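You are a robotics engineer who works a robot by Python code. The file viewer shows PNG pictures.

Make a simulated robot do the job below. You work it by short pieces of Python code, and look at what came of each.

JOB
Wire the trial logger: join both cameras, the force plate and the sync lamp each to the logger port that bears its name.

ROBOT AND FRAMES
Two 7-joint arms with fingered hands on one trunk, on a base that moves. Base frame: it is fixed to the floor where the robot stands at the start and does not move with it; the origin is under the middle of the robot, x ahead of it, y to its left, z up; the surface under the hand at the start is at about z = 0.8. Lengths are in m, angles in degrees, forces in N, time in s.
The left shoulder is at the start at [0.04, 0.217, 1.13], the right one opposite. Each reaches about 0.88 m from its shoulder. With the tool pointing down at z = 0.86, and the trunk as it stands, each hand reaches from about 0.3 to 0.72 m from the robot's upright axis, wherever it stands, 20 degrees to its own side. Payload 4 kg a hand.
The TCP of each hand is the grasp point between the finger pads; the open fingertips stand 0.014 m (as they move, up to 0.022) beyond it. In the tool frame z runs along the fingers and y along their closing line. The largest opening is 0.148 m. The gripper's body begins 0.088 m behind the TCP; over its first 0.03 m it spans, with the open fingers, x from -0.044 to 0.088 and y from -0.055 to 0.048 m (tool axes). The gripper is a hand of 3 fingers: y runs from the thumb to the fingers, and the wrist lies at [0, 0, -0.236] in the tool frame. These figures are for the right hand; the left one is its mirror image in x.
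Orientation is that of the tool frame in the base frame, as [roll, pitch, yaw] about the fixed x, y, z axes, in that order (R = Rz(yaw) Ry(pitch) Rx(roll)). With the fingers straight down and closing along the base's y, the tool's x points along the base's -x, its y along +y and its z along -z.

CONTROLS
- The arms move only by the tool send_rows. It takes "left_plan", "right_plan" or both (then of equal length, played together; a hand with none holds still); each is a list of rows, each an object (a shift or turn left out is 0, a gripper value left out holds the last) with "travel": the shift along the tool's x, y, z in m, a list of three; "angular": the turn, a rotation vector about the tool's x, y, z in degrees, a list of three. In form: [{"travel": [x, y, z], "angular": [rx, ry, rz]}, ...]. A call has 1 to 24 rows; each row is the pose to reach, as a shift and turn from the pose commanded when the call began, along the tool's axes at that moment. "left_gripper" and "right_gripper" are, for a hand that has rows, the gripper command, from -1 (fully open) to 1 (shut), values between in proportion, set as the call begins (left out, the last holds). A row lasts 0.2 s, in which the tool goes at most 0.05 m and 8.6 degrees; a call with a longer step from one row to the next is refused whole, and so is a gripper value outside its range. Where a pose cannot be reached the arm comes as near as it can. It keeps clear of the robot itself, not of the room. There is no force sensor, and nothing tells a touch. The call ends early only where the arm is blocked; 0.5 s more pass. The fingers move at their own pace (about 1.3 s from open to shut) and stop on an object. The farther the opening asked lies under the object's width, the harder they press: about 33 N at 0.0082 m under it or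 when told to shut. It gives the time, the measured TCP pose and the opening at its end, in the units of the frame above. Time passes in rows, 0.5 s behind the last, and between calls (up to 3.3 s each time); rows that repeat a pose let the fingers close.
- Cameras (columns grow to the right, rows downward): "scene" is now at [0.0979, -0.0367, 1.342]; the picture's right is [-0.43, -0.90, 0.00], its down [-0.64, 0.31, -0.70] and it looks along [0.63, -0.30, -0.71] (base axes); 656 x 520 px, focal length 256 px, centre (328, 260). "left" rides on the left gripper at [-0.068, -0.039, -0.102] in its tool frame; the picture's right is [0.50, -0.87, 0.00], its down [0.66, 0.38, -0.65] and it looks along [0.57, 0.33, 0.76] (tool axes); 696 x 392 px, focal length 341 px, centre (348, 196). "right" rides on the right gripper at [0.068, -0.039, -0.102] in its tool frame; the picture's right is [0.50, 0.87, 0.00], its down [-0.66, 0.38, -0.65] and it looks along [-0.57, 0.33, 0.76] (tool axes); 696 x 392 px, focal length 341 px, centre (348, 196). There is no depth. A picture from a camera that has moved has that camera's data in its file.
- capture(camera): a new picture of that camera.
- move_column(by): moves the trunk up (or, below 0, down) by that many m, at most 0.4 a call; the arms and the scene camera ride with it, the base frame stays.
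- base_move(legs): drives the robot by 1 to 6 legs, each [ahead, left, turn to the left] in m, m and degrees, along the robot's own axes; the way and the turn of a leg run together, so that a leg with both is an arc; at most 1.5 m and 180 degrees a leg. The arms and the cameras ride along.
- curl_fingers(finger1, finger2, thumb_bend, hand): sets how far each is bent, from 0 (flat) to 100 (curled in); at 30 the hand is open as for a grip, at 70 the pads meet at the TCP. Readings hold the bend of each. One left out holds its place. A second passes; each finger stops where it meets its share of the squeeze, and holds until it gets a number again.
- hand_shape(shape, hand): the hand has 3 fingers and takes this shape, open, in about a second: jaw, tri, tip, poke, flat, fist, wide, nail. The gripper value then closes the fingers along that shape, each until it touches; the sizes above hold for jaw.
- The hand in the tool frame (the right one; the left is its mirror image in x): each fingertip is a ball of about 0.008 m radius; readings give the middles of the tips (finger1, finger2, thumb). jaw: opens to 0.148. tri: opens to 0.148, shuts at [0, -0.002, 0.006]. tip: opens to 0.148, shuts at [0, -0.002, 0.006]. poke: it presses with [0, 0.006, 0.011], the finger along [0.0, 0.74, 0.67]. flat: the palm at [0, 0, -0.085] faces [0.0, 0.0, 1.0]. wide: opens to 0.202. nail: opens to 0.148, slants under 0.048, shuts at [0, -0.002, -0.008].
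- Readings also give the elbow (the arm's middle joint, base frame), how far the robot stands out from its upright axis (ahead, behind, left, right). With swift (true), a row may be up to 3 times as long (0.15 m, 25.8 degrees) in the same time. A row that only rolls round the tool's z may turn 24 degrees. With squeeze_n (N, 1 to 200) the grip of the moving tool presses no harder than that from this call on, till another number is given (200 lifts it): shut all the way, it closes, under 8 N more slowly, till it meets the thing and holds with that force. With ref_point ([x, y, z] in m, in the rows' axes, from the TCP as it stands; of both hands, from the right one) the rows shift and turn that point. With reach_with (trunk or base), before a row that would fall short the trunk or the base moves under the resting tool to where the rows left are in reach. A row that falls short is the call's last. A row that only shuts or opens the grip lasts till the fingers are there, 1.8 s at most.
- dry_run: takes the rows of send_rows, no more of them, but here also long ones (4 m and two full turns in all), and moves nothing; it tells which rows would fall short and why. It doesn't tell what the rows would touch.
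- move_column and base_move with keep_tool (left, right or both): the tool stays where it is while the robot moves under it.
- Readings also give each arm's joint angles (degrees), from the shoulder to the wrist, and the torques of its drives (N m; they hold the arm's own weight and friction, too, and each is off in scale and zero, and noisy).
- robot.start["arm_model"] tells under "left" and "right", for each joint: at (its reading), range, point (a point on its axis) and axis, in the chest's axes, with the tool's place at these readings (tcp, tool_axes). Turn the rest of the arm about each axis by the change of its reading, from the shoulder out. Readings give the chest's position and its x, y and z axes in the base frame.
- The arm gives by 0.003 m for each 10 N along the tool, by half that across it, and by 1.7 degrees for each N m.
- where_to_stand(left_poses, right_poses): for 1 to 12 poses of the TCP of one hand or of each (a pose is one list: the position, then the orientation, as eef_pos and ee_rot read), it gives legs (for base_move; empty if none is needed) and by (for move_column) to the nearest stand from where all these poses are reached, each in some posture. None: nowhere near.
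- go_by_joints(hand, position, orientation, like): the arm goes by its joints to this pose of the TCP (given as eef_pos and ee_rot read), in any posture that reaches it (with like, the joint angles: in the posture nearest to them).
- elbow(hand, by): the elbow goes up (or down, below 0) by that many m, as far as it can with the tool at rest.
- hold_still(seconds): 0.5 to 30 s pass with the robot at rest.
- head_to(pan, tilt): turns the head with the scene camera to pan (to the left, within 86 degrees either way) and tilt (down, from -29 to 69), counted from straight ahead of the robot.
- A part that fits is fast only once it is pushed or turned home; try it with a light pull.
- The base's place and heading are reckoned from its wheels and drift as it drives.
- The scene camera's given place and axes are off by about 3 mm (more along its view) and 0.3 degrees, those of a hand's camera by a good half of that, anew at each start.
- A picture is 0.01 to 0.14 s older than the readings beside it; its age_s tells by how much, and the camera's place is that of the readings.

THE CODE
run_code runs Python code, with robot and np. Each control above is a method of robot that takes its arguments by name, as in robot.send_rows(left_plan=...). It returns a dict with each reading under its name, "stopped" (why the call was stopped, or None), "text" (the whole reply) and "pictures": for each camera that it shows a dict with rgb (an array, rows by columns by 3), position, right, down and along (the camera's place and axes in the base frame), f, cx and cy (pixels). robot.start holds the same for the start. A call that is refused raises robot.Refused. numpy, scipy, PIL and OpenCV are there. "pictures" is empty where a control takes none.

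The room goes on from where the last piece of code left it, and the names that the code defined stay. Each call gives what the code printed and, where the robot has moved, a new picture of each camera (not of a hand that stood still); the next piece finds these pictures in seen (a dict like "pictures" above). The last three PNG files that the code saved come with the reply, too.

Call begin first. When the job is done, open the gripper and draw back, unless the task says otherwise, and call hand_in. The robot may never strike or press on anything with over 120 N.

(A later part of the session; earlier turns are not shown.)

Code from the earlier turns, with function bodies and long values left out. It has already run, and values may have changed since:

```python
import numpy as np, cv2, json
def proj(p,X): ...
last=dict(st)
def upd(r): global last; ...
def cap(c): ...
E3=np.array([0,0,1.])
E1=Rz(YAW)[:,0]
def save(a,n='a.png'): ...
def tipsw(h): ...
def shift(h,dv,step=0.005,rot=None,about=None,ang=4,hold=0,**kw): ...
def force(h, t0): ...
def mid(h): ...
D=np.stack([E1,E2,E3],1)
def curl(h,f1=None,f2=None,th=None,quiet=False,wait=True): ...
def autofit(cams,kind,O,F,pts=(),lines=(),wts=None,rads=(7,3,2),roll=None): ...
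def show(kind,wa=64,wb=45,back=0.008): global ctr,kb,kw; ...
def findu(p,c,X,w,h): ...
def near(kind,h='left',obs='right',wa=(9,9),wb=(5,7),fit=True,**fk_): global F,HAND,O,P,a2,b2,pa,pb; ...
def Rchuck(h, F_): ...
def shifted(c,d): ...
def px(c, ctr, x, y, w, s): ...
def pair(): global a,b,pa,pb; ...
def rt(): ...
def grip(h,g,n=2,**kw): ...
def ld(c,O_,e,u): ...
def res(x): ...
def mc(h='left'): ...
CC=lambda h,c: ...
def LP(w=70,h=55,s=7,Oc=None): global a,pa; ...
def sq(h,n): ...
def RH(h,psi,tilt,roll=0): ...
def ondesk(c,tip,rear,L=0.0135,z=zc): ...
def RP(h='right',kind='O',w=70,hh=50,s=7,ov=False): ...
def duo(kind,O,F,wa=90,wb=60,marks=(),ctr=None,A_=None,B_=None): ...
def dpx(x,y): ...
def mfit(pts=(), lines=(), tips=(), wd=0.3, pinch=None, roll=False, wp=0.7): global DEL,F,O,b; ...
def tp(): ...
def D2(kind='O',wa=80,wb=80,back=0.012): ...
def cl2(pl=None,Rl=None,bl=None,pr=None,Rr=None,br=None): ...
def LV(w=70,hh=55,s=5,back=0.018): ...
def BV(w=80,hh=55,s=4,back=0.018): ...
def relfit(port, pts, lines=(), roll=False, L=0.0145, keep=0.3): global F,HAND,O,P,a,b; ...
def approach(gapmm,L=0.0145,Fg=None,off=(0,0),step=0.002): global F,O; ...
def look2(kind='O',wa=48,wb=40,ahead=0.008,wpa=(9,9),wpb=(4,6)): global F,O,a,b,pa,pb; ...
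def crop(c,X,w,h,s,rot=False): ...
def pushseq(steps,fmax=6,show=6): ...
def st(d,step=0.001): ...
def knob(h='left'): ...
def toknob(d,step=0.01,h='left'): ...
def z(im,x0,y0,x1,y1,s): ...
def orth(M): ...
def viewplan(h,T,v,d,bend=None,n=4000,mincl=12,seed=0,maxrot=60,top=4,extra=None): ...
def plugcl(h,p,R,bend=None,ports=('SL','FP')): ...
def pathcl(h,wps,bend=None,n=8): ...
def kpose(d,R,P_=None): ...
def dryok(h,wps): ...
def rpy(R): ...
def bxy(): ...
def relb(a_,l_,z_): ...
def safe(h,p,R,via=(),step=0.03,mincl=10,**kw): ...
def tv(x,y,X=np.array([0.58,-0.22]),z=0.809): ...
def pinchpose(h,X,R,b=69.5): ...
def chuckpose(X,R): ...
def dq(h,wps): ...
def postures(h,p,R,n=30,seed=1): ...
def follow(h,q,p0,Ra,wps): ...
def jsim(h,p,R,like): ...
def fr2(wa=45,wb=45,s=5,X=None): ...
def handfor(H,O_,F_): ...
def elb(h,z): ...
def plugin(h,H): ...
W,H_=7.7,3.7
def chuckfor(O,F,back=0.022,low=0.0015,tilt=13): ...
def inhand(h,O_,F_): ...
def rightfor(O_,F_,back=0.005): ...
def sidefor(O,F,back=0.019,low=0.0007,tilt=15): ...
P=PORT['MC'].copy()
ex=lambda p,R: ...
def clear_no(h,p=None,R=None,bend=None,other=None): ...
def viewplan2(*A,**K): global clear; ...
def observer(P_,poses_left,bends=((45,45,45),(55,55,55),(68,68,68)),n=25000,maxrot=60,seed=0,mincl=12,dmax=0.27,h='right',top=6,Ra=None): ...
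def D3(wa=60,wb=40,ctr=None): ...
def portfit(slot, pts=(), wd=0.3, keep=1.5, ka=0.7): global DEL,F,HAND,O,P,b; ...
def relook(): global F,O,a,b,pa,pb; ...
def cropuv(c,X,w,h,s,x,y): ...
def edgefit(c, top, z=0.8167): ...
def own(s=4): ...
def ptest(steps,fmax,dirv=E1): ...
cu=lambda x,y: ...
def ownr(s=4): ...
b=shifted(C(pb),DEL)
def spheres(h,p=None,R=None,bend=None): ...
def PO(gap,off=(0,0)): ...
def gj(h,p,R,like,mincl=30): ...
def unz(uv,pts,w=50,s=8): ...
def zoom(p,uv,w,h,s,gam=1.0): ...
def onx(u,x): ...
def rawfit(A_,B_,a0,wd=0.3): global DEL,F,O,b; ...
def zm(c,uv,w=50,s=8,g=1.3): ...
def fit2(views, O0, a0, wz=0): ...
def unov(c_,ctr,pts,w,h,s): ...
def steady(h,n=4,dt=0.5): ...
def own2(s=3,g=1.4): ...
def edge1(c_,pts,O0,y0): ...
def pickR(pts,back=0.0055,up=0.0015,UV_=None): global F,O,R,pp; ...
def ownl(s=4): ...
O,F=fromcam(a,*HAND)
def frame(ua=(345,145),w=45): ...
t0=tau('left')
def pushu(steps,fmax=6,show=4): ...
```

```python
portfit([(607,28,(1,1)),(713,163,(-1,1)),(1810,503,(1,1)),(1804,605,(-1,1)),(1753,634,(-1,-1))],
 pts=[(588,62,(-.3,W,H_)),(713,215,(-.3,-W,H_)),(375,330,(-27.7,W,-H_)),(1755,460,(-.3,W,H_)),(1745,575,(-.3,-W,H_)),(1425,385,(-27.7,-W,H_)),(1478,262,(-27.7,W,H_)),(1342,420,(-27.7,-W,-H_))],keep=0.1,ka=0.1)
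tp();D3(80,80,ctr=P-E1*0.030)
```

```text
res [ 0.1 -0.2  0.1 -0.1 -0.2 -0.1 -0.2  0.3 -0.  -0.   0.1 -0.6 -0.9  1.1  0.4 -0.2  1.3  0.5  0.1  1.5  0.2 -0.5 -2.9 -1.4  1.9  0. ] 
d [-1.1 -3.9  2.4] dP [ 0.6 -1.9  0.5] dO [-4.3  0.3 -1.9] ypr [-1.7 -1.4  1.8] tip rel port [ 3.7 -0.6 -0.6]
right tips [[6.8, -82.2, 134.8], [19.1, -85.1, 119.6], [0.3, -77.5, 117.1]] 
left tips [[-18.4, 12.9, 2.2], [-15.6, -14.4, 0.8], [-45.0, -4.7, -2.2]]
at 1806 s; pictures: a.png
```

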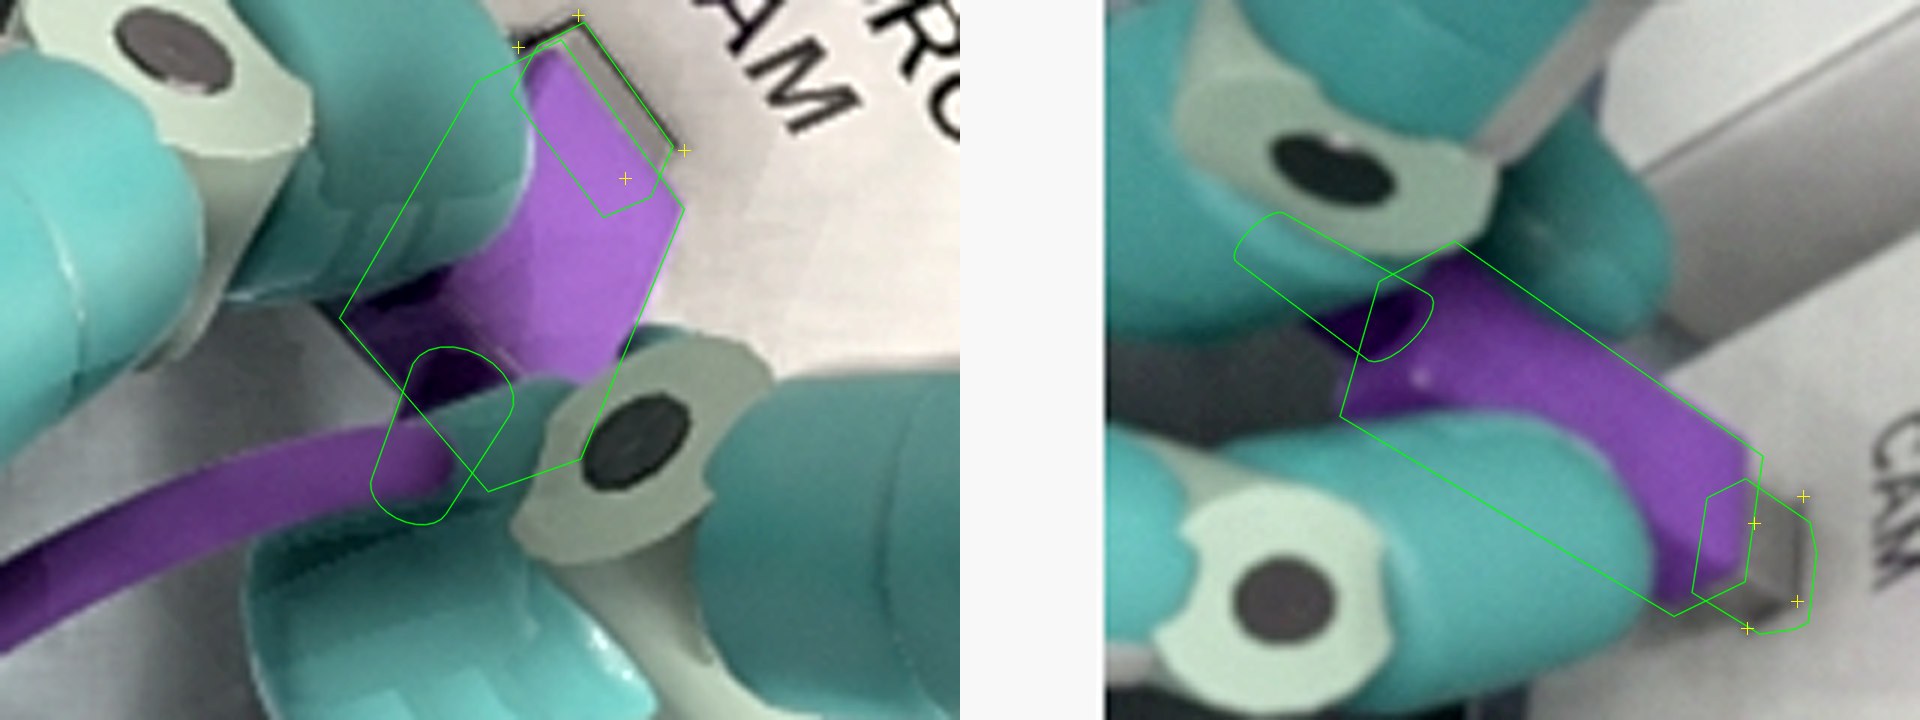

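```python
def frame(ua=(335,165),w=55):
    l=cap('left');r=dict(b);r['rgb']=cap('right')['rgb']
    A=zoom(l,ua,w,55,4);B=np.clip(zoom(r,proj(r,P-E1*0.020),w,42,4)*1.45,0,255).astype(np.uint8)
    return np.vstack([A,B])
ims=[frame()]
for k in range(2):
    shift('left',[0,0,0],rot=[0,0,-3],about=mid('left'),step=0.002,ang=1.5);ims.append(frame())
    print(np.round((tipsw('left')-P)@D*1e3,1).tolist(),np.round(force('left',t0),1))
save(np.hstack(ims))
```

```text
[[-22.4, 14.2, 0.7], [-23.3, -13.9, -1.5], [-50.6, -1.0, -4.0]] [-3.8  0.4  0.5]
[[-22.6, 15.3, 1.8], [-24.1, -11.6, -1.5], [-51.8, 1.1, -1.0]] [-2.9  1.1  0.1]
at 1808 s; pictures: scene, left, a.png
```

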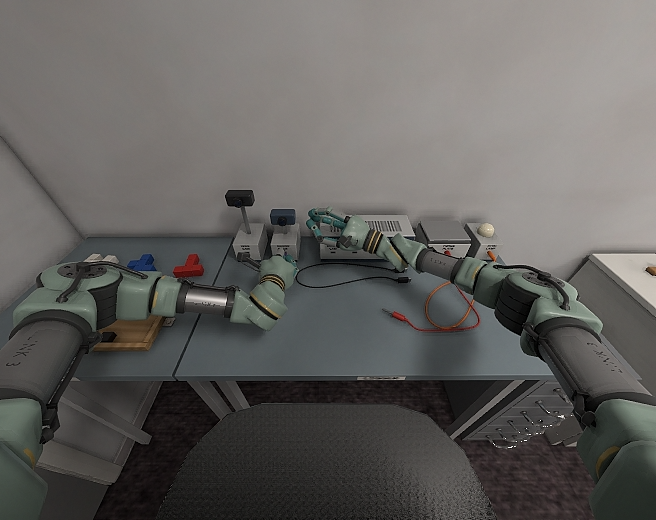

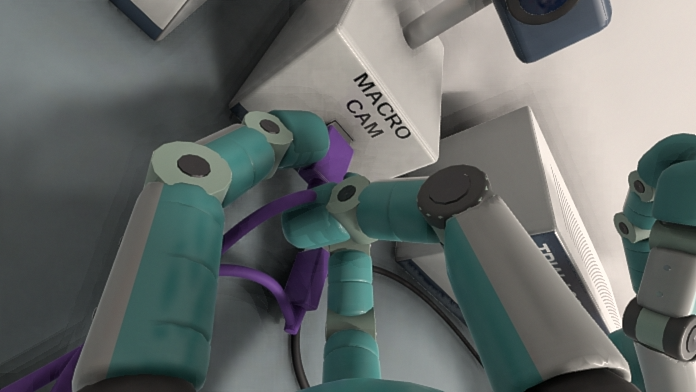

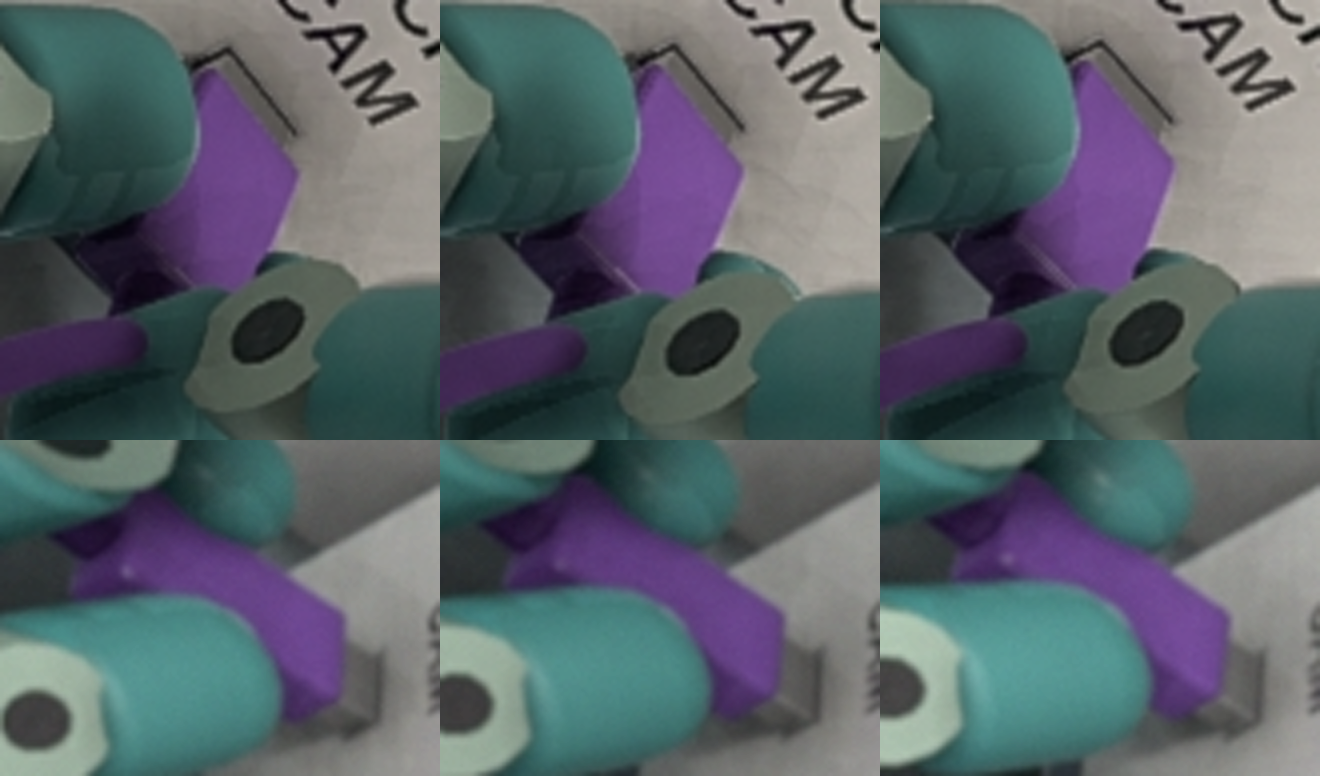

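```python
relook();D3(80,80,ctr=P-E1*0.024)
```

```text
tip rel port [ 4.  -1.5 -2. ] [-7.6 -1.5  1.9]
at 1809 s; pictures: scene, a.png
```

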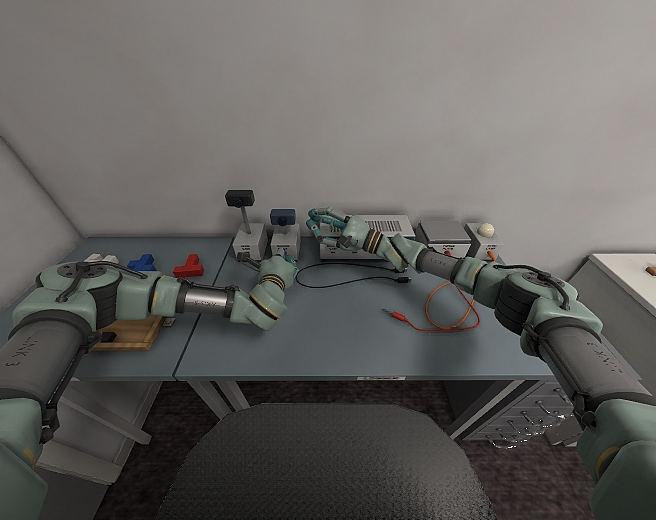

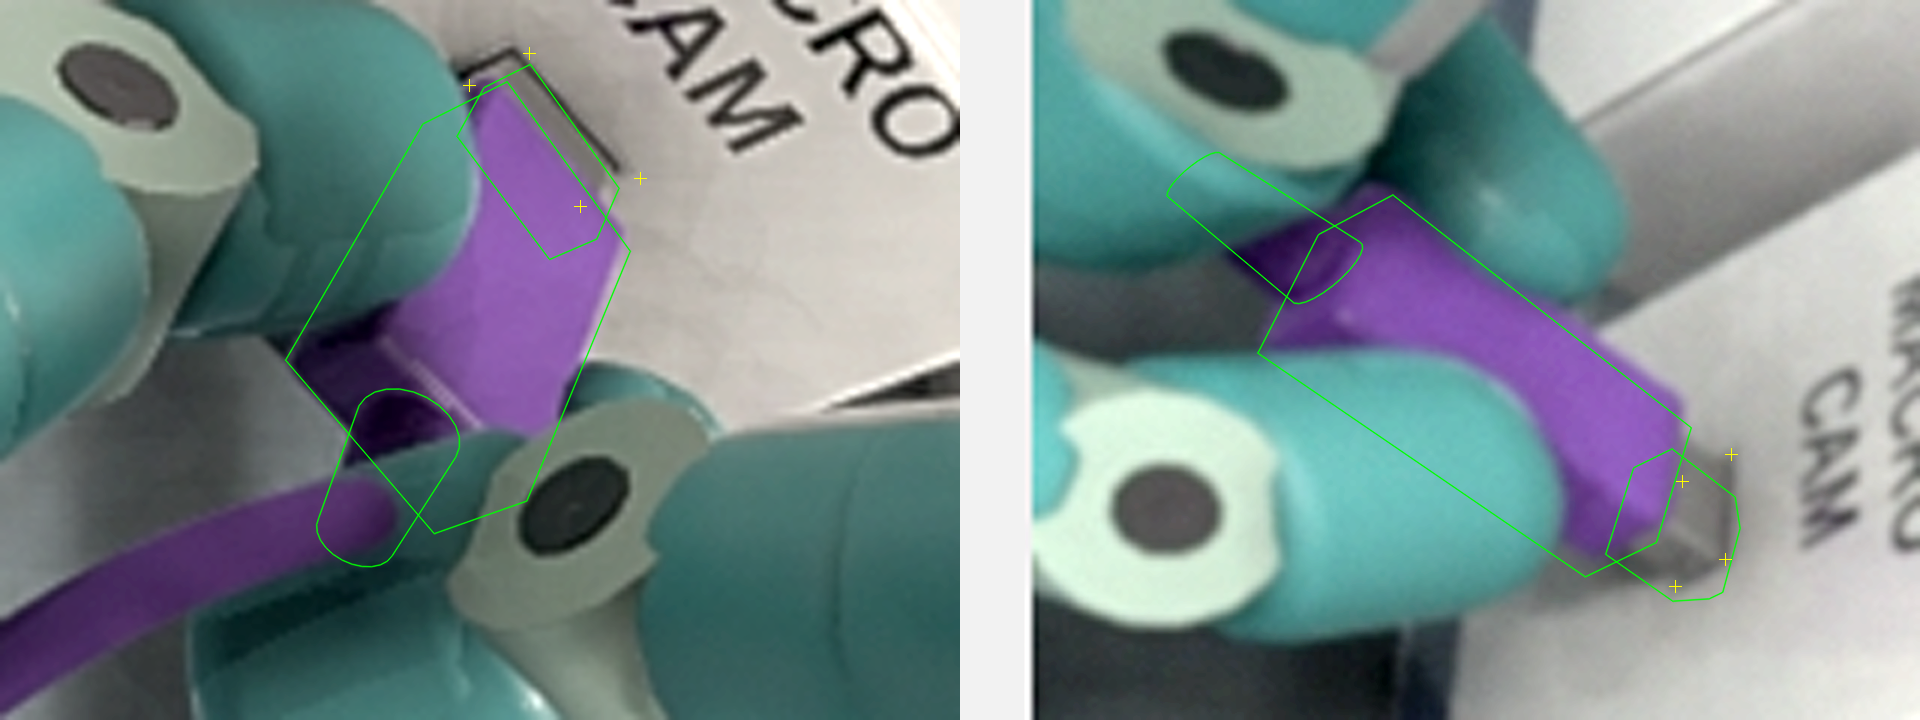

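```python
portfit([(515,47,(1,1)),(625,170,(-1,1)),(1738,455,(1,1)),(1730,558,(-1,1)),(1678,587,(-1,-1))],
 pts=[(497,80,(-.3,W,H_)),(624,230,(-.3,-W,H_)),(292,368,(-27.7,W,-H_)),(382,337,(-27.7,W,H_)),(1688,402,(-.3,W,H_)),(1668,520,(-.3,-W,H_)),(1595,560,(-.3,-W,-H_)),(1345,318,(-27.7,-W,H_)),(1378,182,(-27.7,W,H_))],keep=0.1,ka=0.1)
tp();print(np.round((O-P)@D*1e3,1),np.round((O-F[:,0]*0.038-P)@D*1e3,1),np.round((tipsw('left')-P)@D*1e3,1))
```

```text
res [ 0.  -0.3  0.2 -0.  -0.6 -0.  -0.1  0.2  0.2 -0.1 -0.1 -0.6 -0.6  0.4  0.6  0.7 -0.2 -0.1 -0.   0.3 -0.4  0.3  1.  -0.8 -0.7 -0.9  0.6  1.1] 
d [ 1.1  0.9 -1.7] dP [ 1.   0.6 -1.1] dO [-0.   1.4  0.6] ypr [-3.5 -0.2  1.9] tip rel port [ 3.  -0.1  0. ]
right tips [[13.3, -81.6, 133.3], [25.4, -84.2, 117.9], [6.3, -77.1, 115.7]] 
left tips [[-18.3, 13.2, 2.2], [-18.2, -13.8, -0.1], [-46.6, -1.8, -2.3]]
[-6.   0.4  0. ] [-43.9   2.8   0.2] [[-23.4  14.7   2.8]
 [-25.  -12.2  -0.4]
 [-52.6   1.5  -2.2]]
at 1809 s; pictures: none, as the robot has not moved
```

```python
pushu([(0.5,-1.5,0),(1,0,0),(1,0,0),(1,0,0)],fmax=10)
```

```text
mid [-22.1  -2.4   0.6] F [-2.1  1.3 -0.5] [[-15.8, 11.3, 7.2], [14.7, 7.6, 6.4], [-0.6, 20.8, -19.9]]
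mid [-22.6  -2.    1.5] F [-4.7  1.5  0.8] [[-16.1, 10.4, 7.1], [13.4, 7.5, 4.5], [-0.6, 20.8, -19.9]]
mid [-21.3  -0.5   3.1] F [-5.2  1.7  1.1] [[-17.0, 9.2, 5.9], [13.4, 7.5, 4.5], [0.3, 20.6, -22.2]]
mid [-21.5  -1.3   3.9] F [-4.5  1.5  0.7] [[-17.4, 7.6, 5.5], [13.4, 7.5, 4.5], [0.3, 20.6, -22.2]]
at 1812 s; pictures: scene, left, a.png
```

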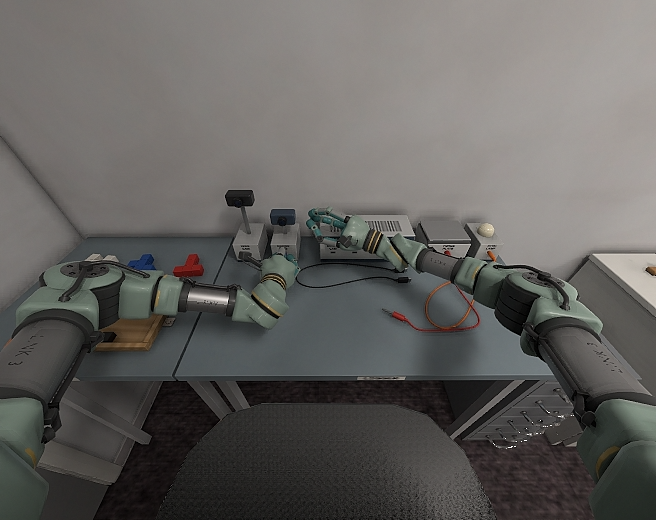

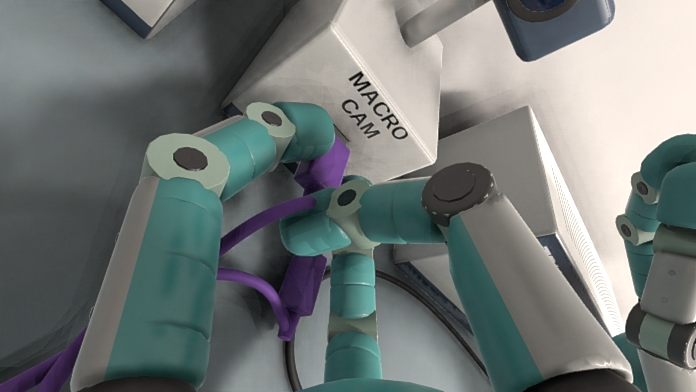

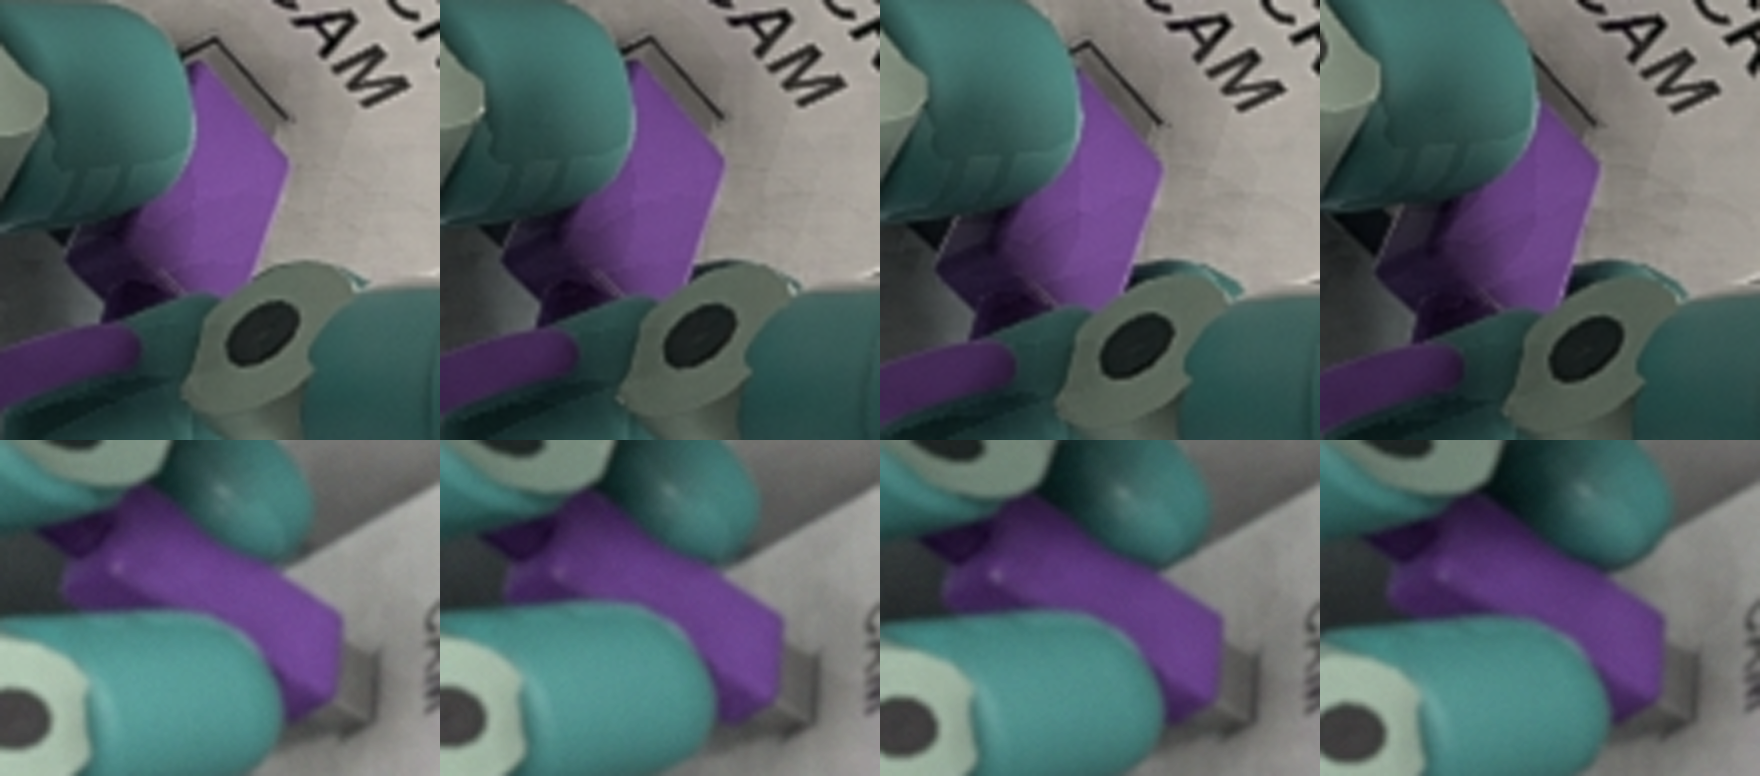

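```python
relook();D3(80,80,ctr=P-E1*0.024);print(np.round((tipsw('left')-P)@D*1e3,1),last['left_bend'])
```

```text
tip rel port [ 6.7 -1.9 -0.1] [-3.4 -0.2  1.8]
[[-20.8  13.1   7. ]
 [-22.6 -16.8   2.3]
 [-51.2  -1.8  -1.7]] [65.0, 66.0, 90.0]
at 1813 s; pictures: scene, a.png
```

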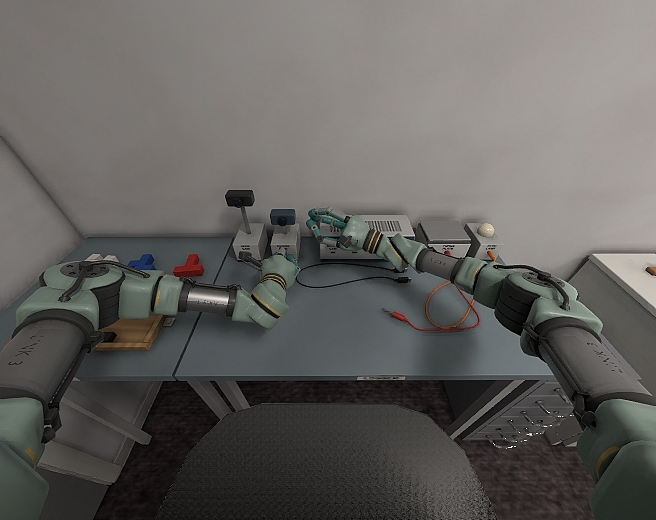

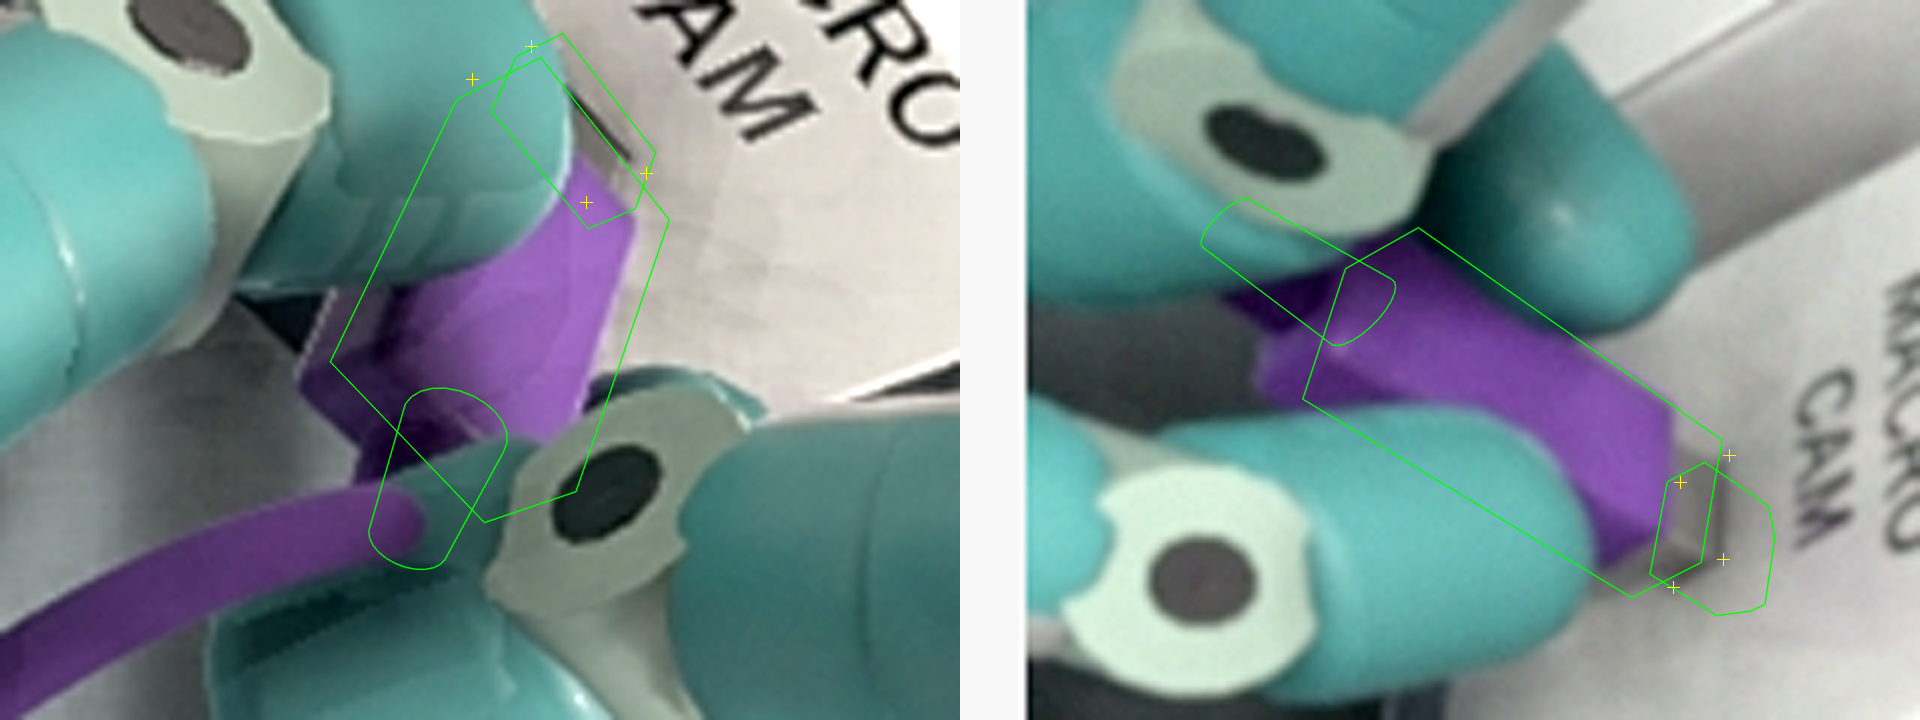

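```python
ims=[]
def rep():
    print(np.round((tipsw('left')-P)@D*1e3,1).tolist(),'F',np.round(force('left',t0),1),np.round(np.array(last['left_fingertips'])*1e3,1).tolist());ims.append(frame())
shift('left',E1*0.0015-E3*0.0005,step=0.001);rep()
curl('left',64.6,64.6,quiet=True);rep()
sq('left',40);rep()
upd(robot.hold_still(seconds=1));rep()
save(np.hstack(ims))
```

```text
[[-19.1, 9.3, 11.3], [-20.4, -17.9, 2.4], [-49.0, -3.0, -1.5]] F [-5.2  0.1  0.2] [[-14.7, 2.3, 3.3], [13.4, 7.5, 4.5], [0.3, 20.6, -22.2]]
[[-20.0, 14.9, 8.2], [-21.7, -19.5, -2.0], [-48.5, -0.2, -0.7]] F [-5.6 -0.1 -0.1] [[-18.8, 4.7, 3.2], [16.7, 10.4, 4.6], [-1.4, 18.5, -21.9]]
[[-22.0, 13.5, 7.7], [-23.8, -20.9, -2.5], [-48.6, -3.8, -0.4]] F [-9.2  0.   0.4] [[-18.8, 4.7, 3.2], [16.7, 10.4, 4.6], [0.6, 17.0, -20.1]]
[[-19.7, 13.9, 8.4], [-21.9, -20.8, -0.6], [-50.4, -2.1, -2.1]] F [-1.8 -0.4  0.3] [[-18.9, 5.7, 4.0], [16.7, 10.4, 4.6], [-0.4, 21.5, -22.7]]
at 1818 s; pictures: scene, a.png
```

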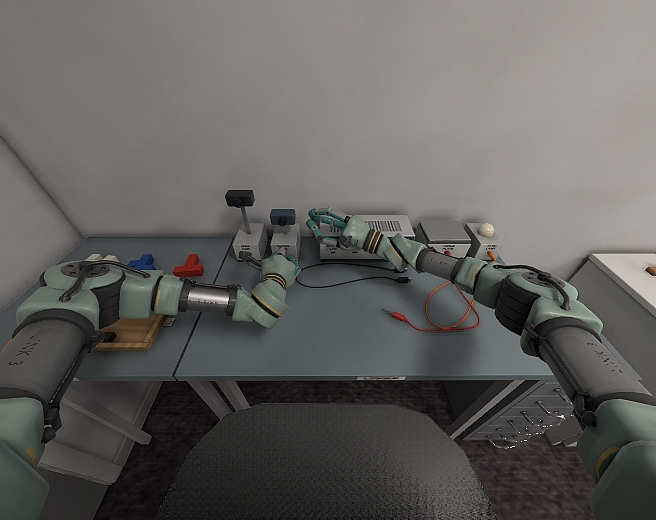

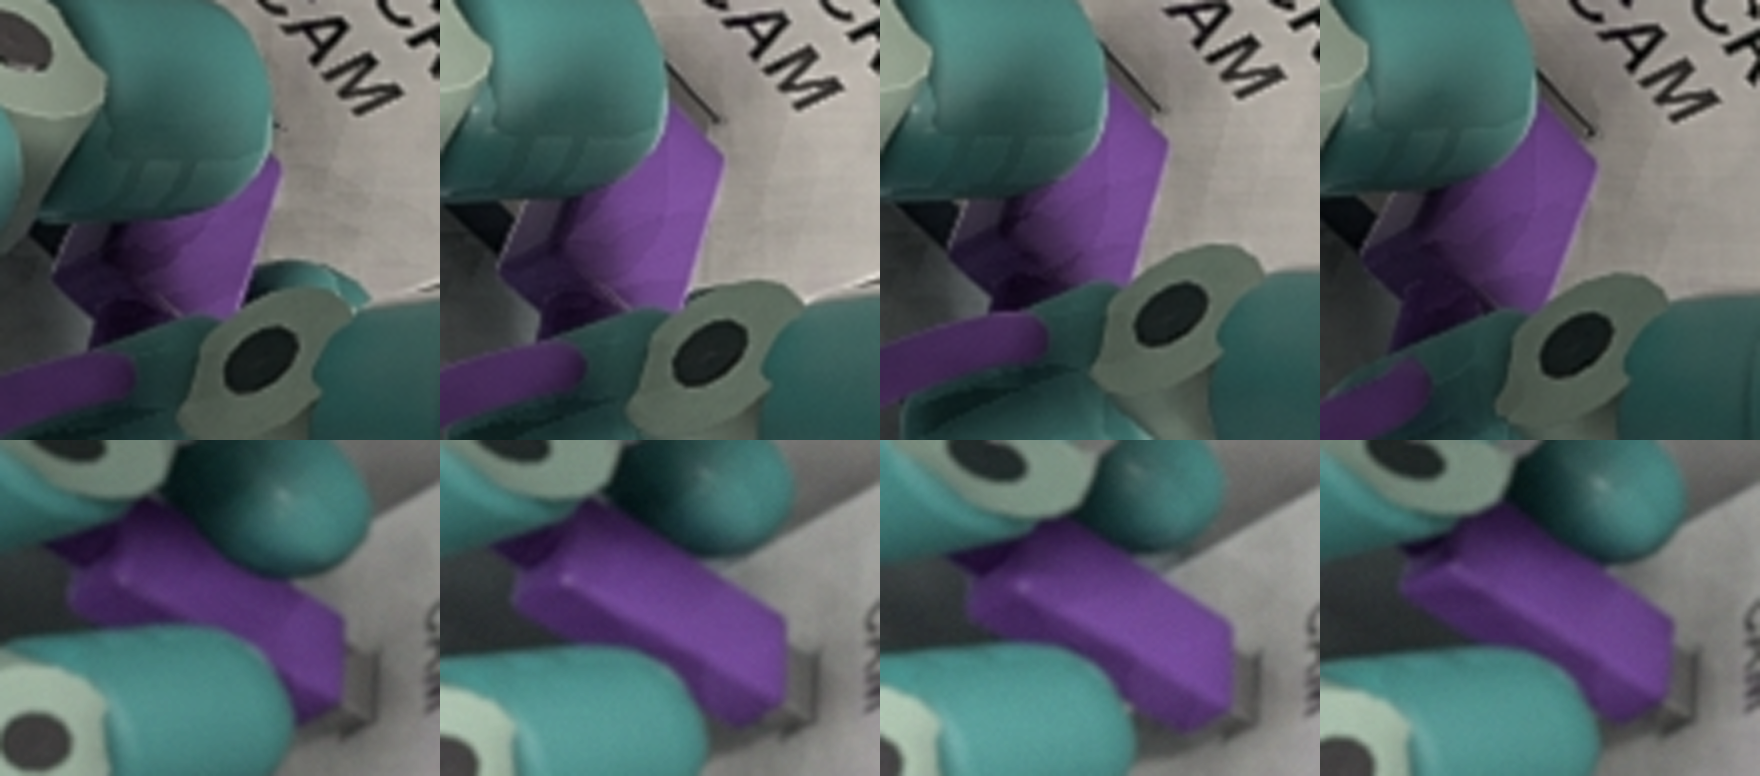

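```python
relook();D3(80,80,ctr=P-E1*0.024);print(np.round((tipsw('left')-P)@D*1e3,1),last['left_bend'],np.round(force('left',t0),1))
```

```text
tip rel port [ 5.5 -3.8 -0.6] [-3.5 -0.3  1.8]
[[-23.2  14.7   7.9]
 [-22.3 -20.5  -0.8]
 [-48.2  -1.9  -0. ]] [65.0, 64.0, 86.0] [-9.7  0.4  0.7]
at 1818 s; pictures: scene, left, a.png
```

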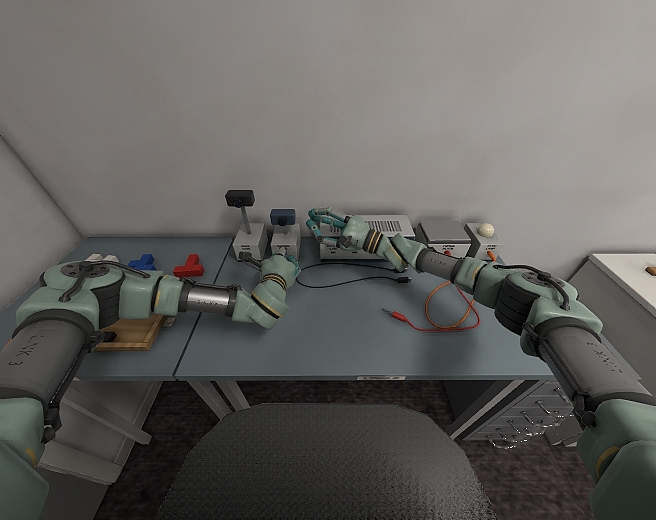

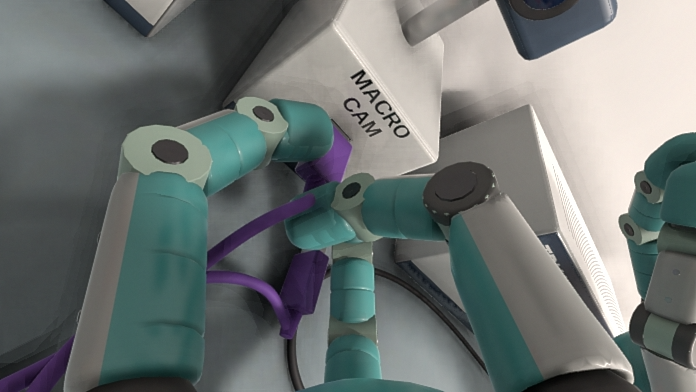

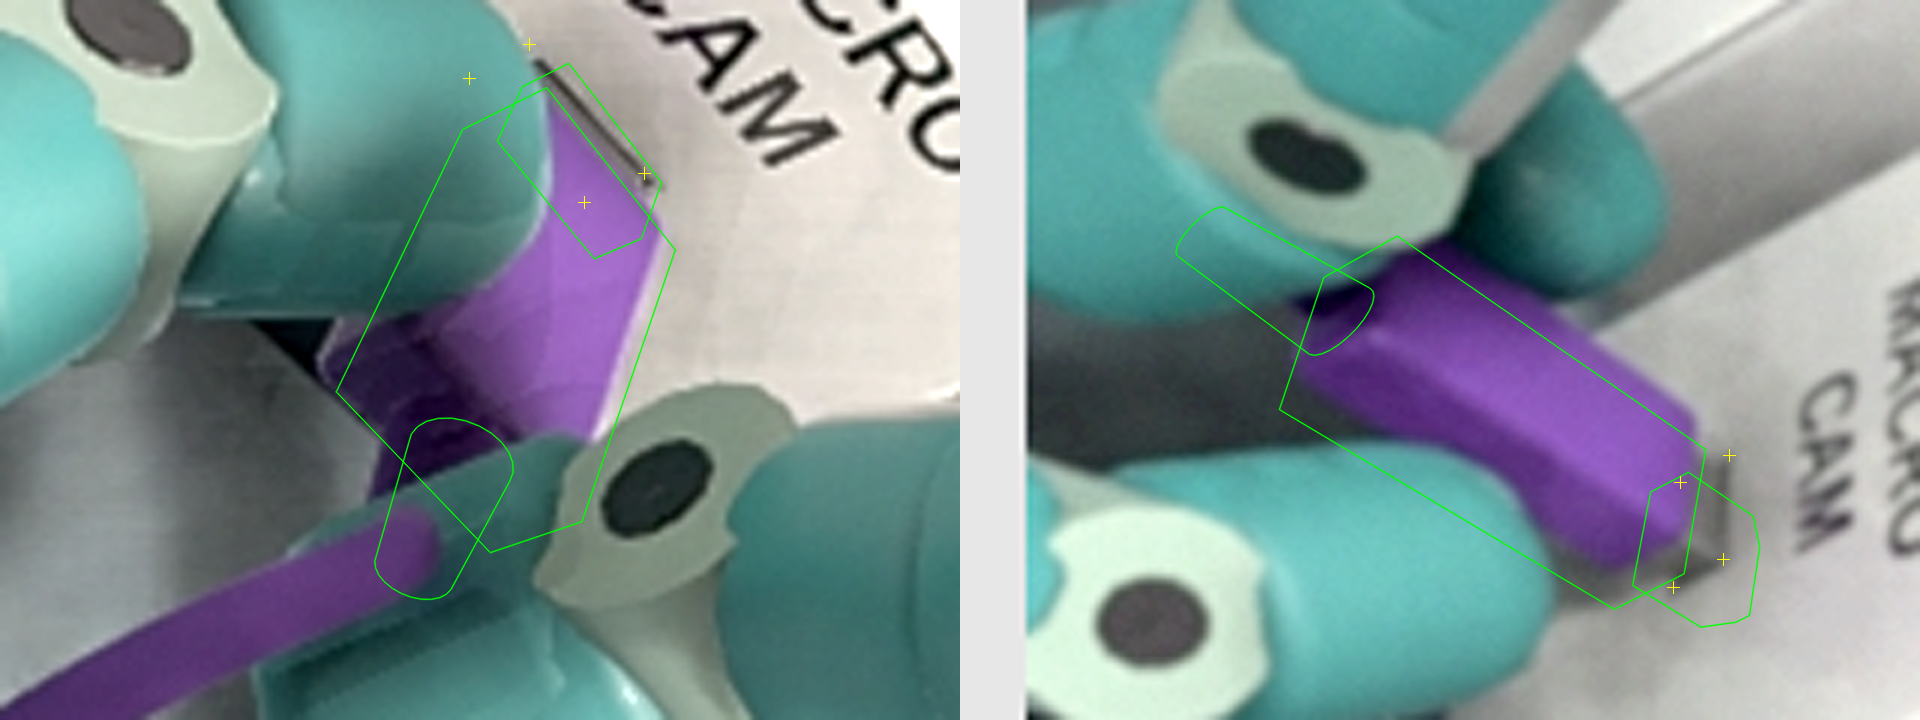

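```python
pushu([(1,0.7,0),(1,0.5,0),(1,0,0),(1,0,0)],fmax=18)
```

```text
mid [-17.6  -3.7   4.3] F [-0.1  0.   0.5] [[-14.4, 2.2, 5.1], [16.6, 10.0, 5.4], [-0.3, 18.3, -24.4]]
mid [-19.8   0.5   3.5] F [-4.2 -1.5  0.2] [[-20.6, 6.3, 3.8], [16.6, 10.0, 5.4], [-1.1, 17.4, -13.8]]
mid [-15.8  -1.5   3.2] F [-1.5  0.1  1.5] [[-18.4, 8.0, 2.2], [16.6, 10.0, 5.4], [0.3, 15.9, -23.5]]
mid [-14.7   0.1   2.1] F [-1.5  1.5  1.5] [[-16.7, 10.0, 6.4], [16.6, 10.0, 5.4], [0.4, 14.9, -23.6]]
at 1822 s; pictures: scene, left, a.png
```

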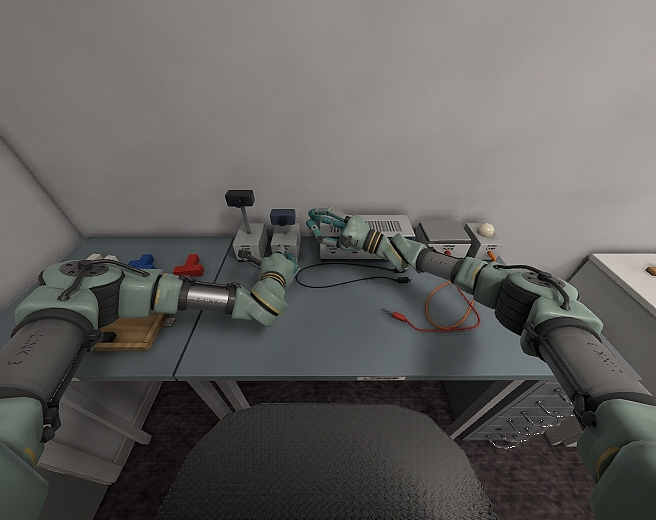

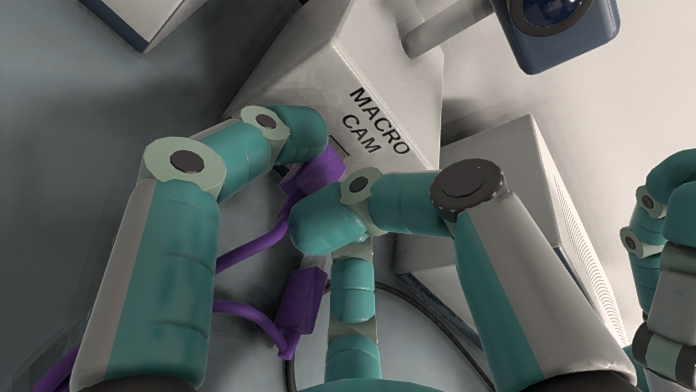

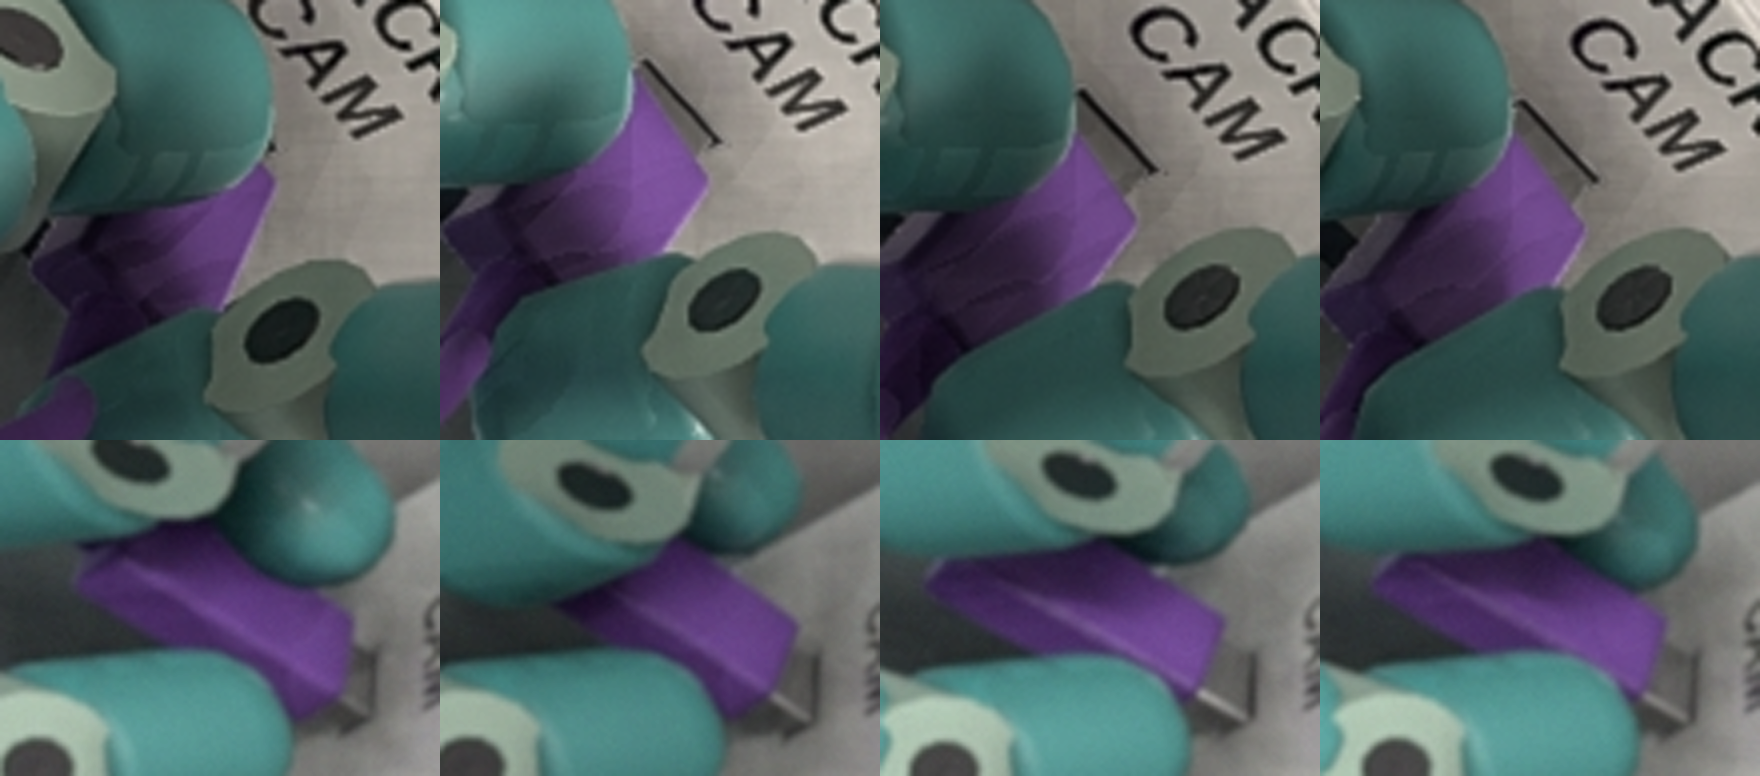

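```python
ims=[]
sq('left',7);rep()
curl('left',None,None,60,quiet=True);rep()
upd(robot.hold_still(seconds=2));rep()
save(np.hstack(ims),'b.png')
relook();D3(80,80,ctr=P-E1*0.020-E3*0.005)
```

```text
[[-12.2, 16.8, 3.5], [-14.5, -17.7, -0.8], [-46.5, -0.1, 0.9]] F [-0.9  1.4  1.6] [[-18.3, 9.8, 6.3], [16.6, 10.0, 5.4], [0.2, 18.8, -26.1]]
[[-16.1, 15.1, 2.3], [-17.7, -18.1, -1.2], [-37.1, -1.5, 4.9]] F [-5.1  2.2  1.9] [[-16.8, 10.7, 5.7], [16.6, 10.0, 5.4], [0.3, 11.4, -15.1]]
[[-13.2, 15.6, 2.6], [-14.7, -17.6, -0.8], [-24.2, -2.1, 16.8]] F [-1.2  1.9  1.9] [[-16.8, 10.7, 5.7], [16.6, 10.0, 5.4], [-0.6, -2.5, -8.4]]
tip rel port [13.3 -0.6 -0.1] [-3.5 -0.3  1.9]
at 1828 s; pictures: scene, left, b.png, a.png
```

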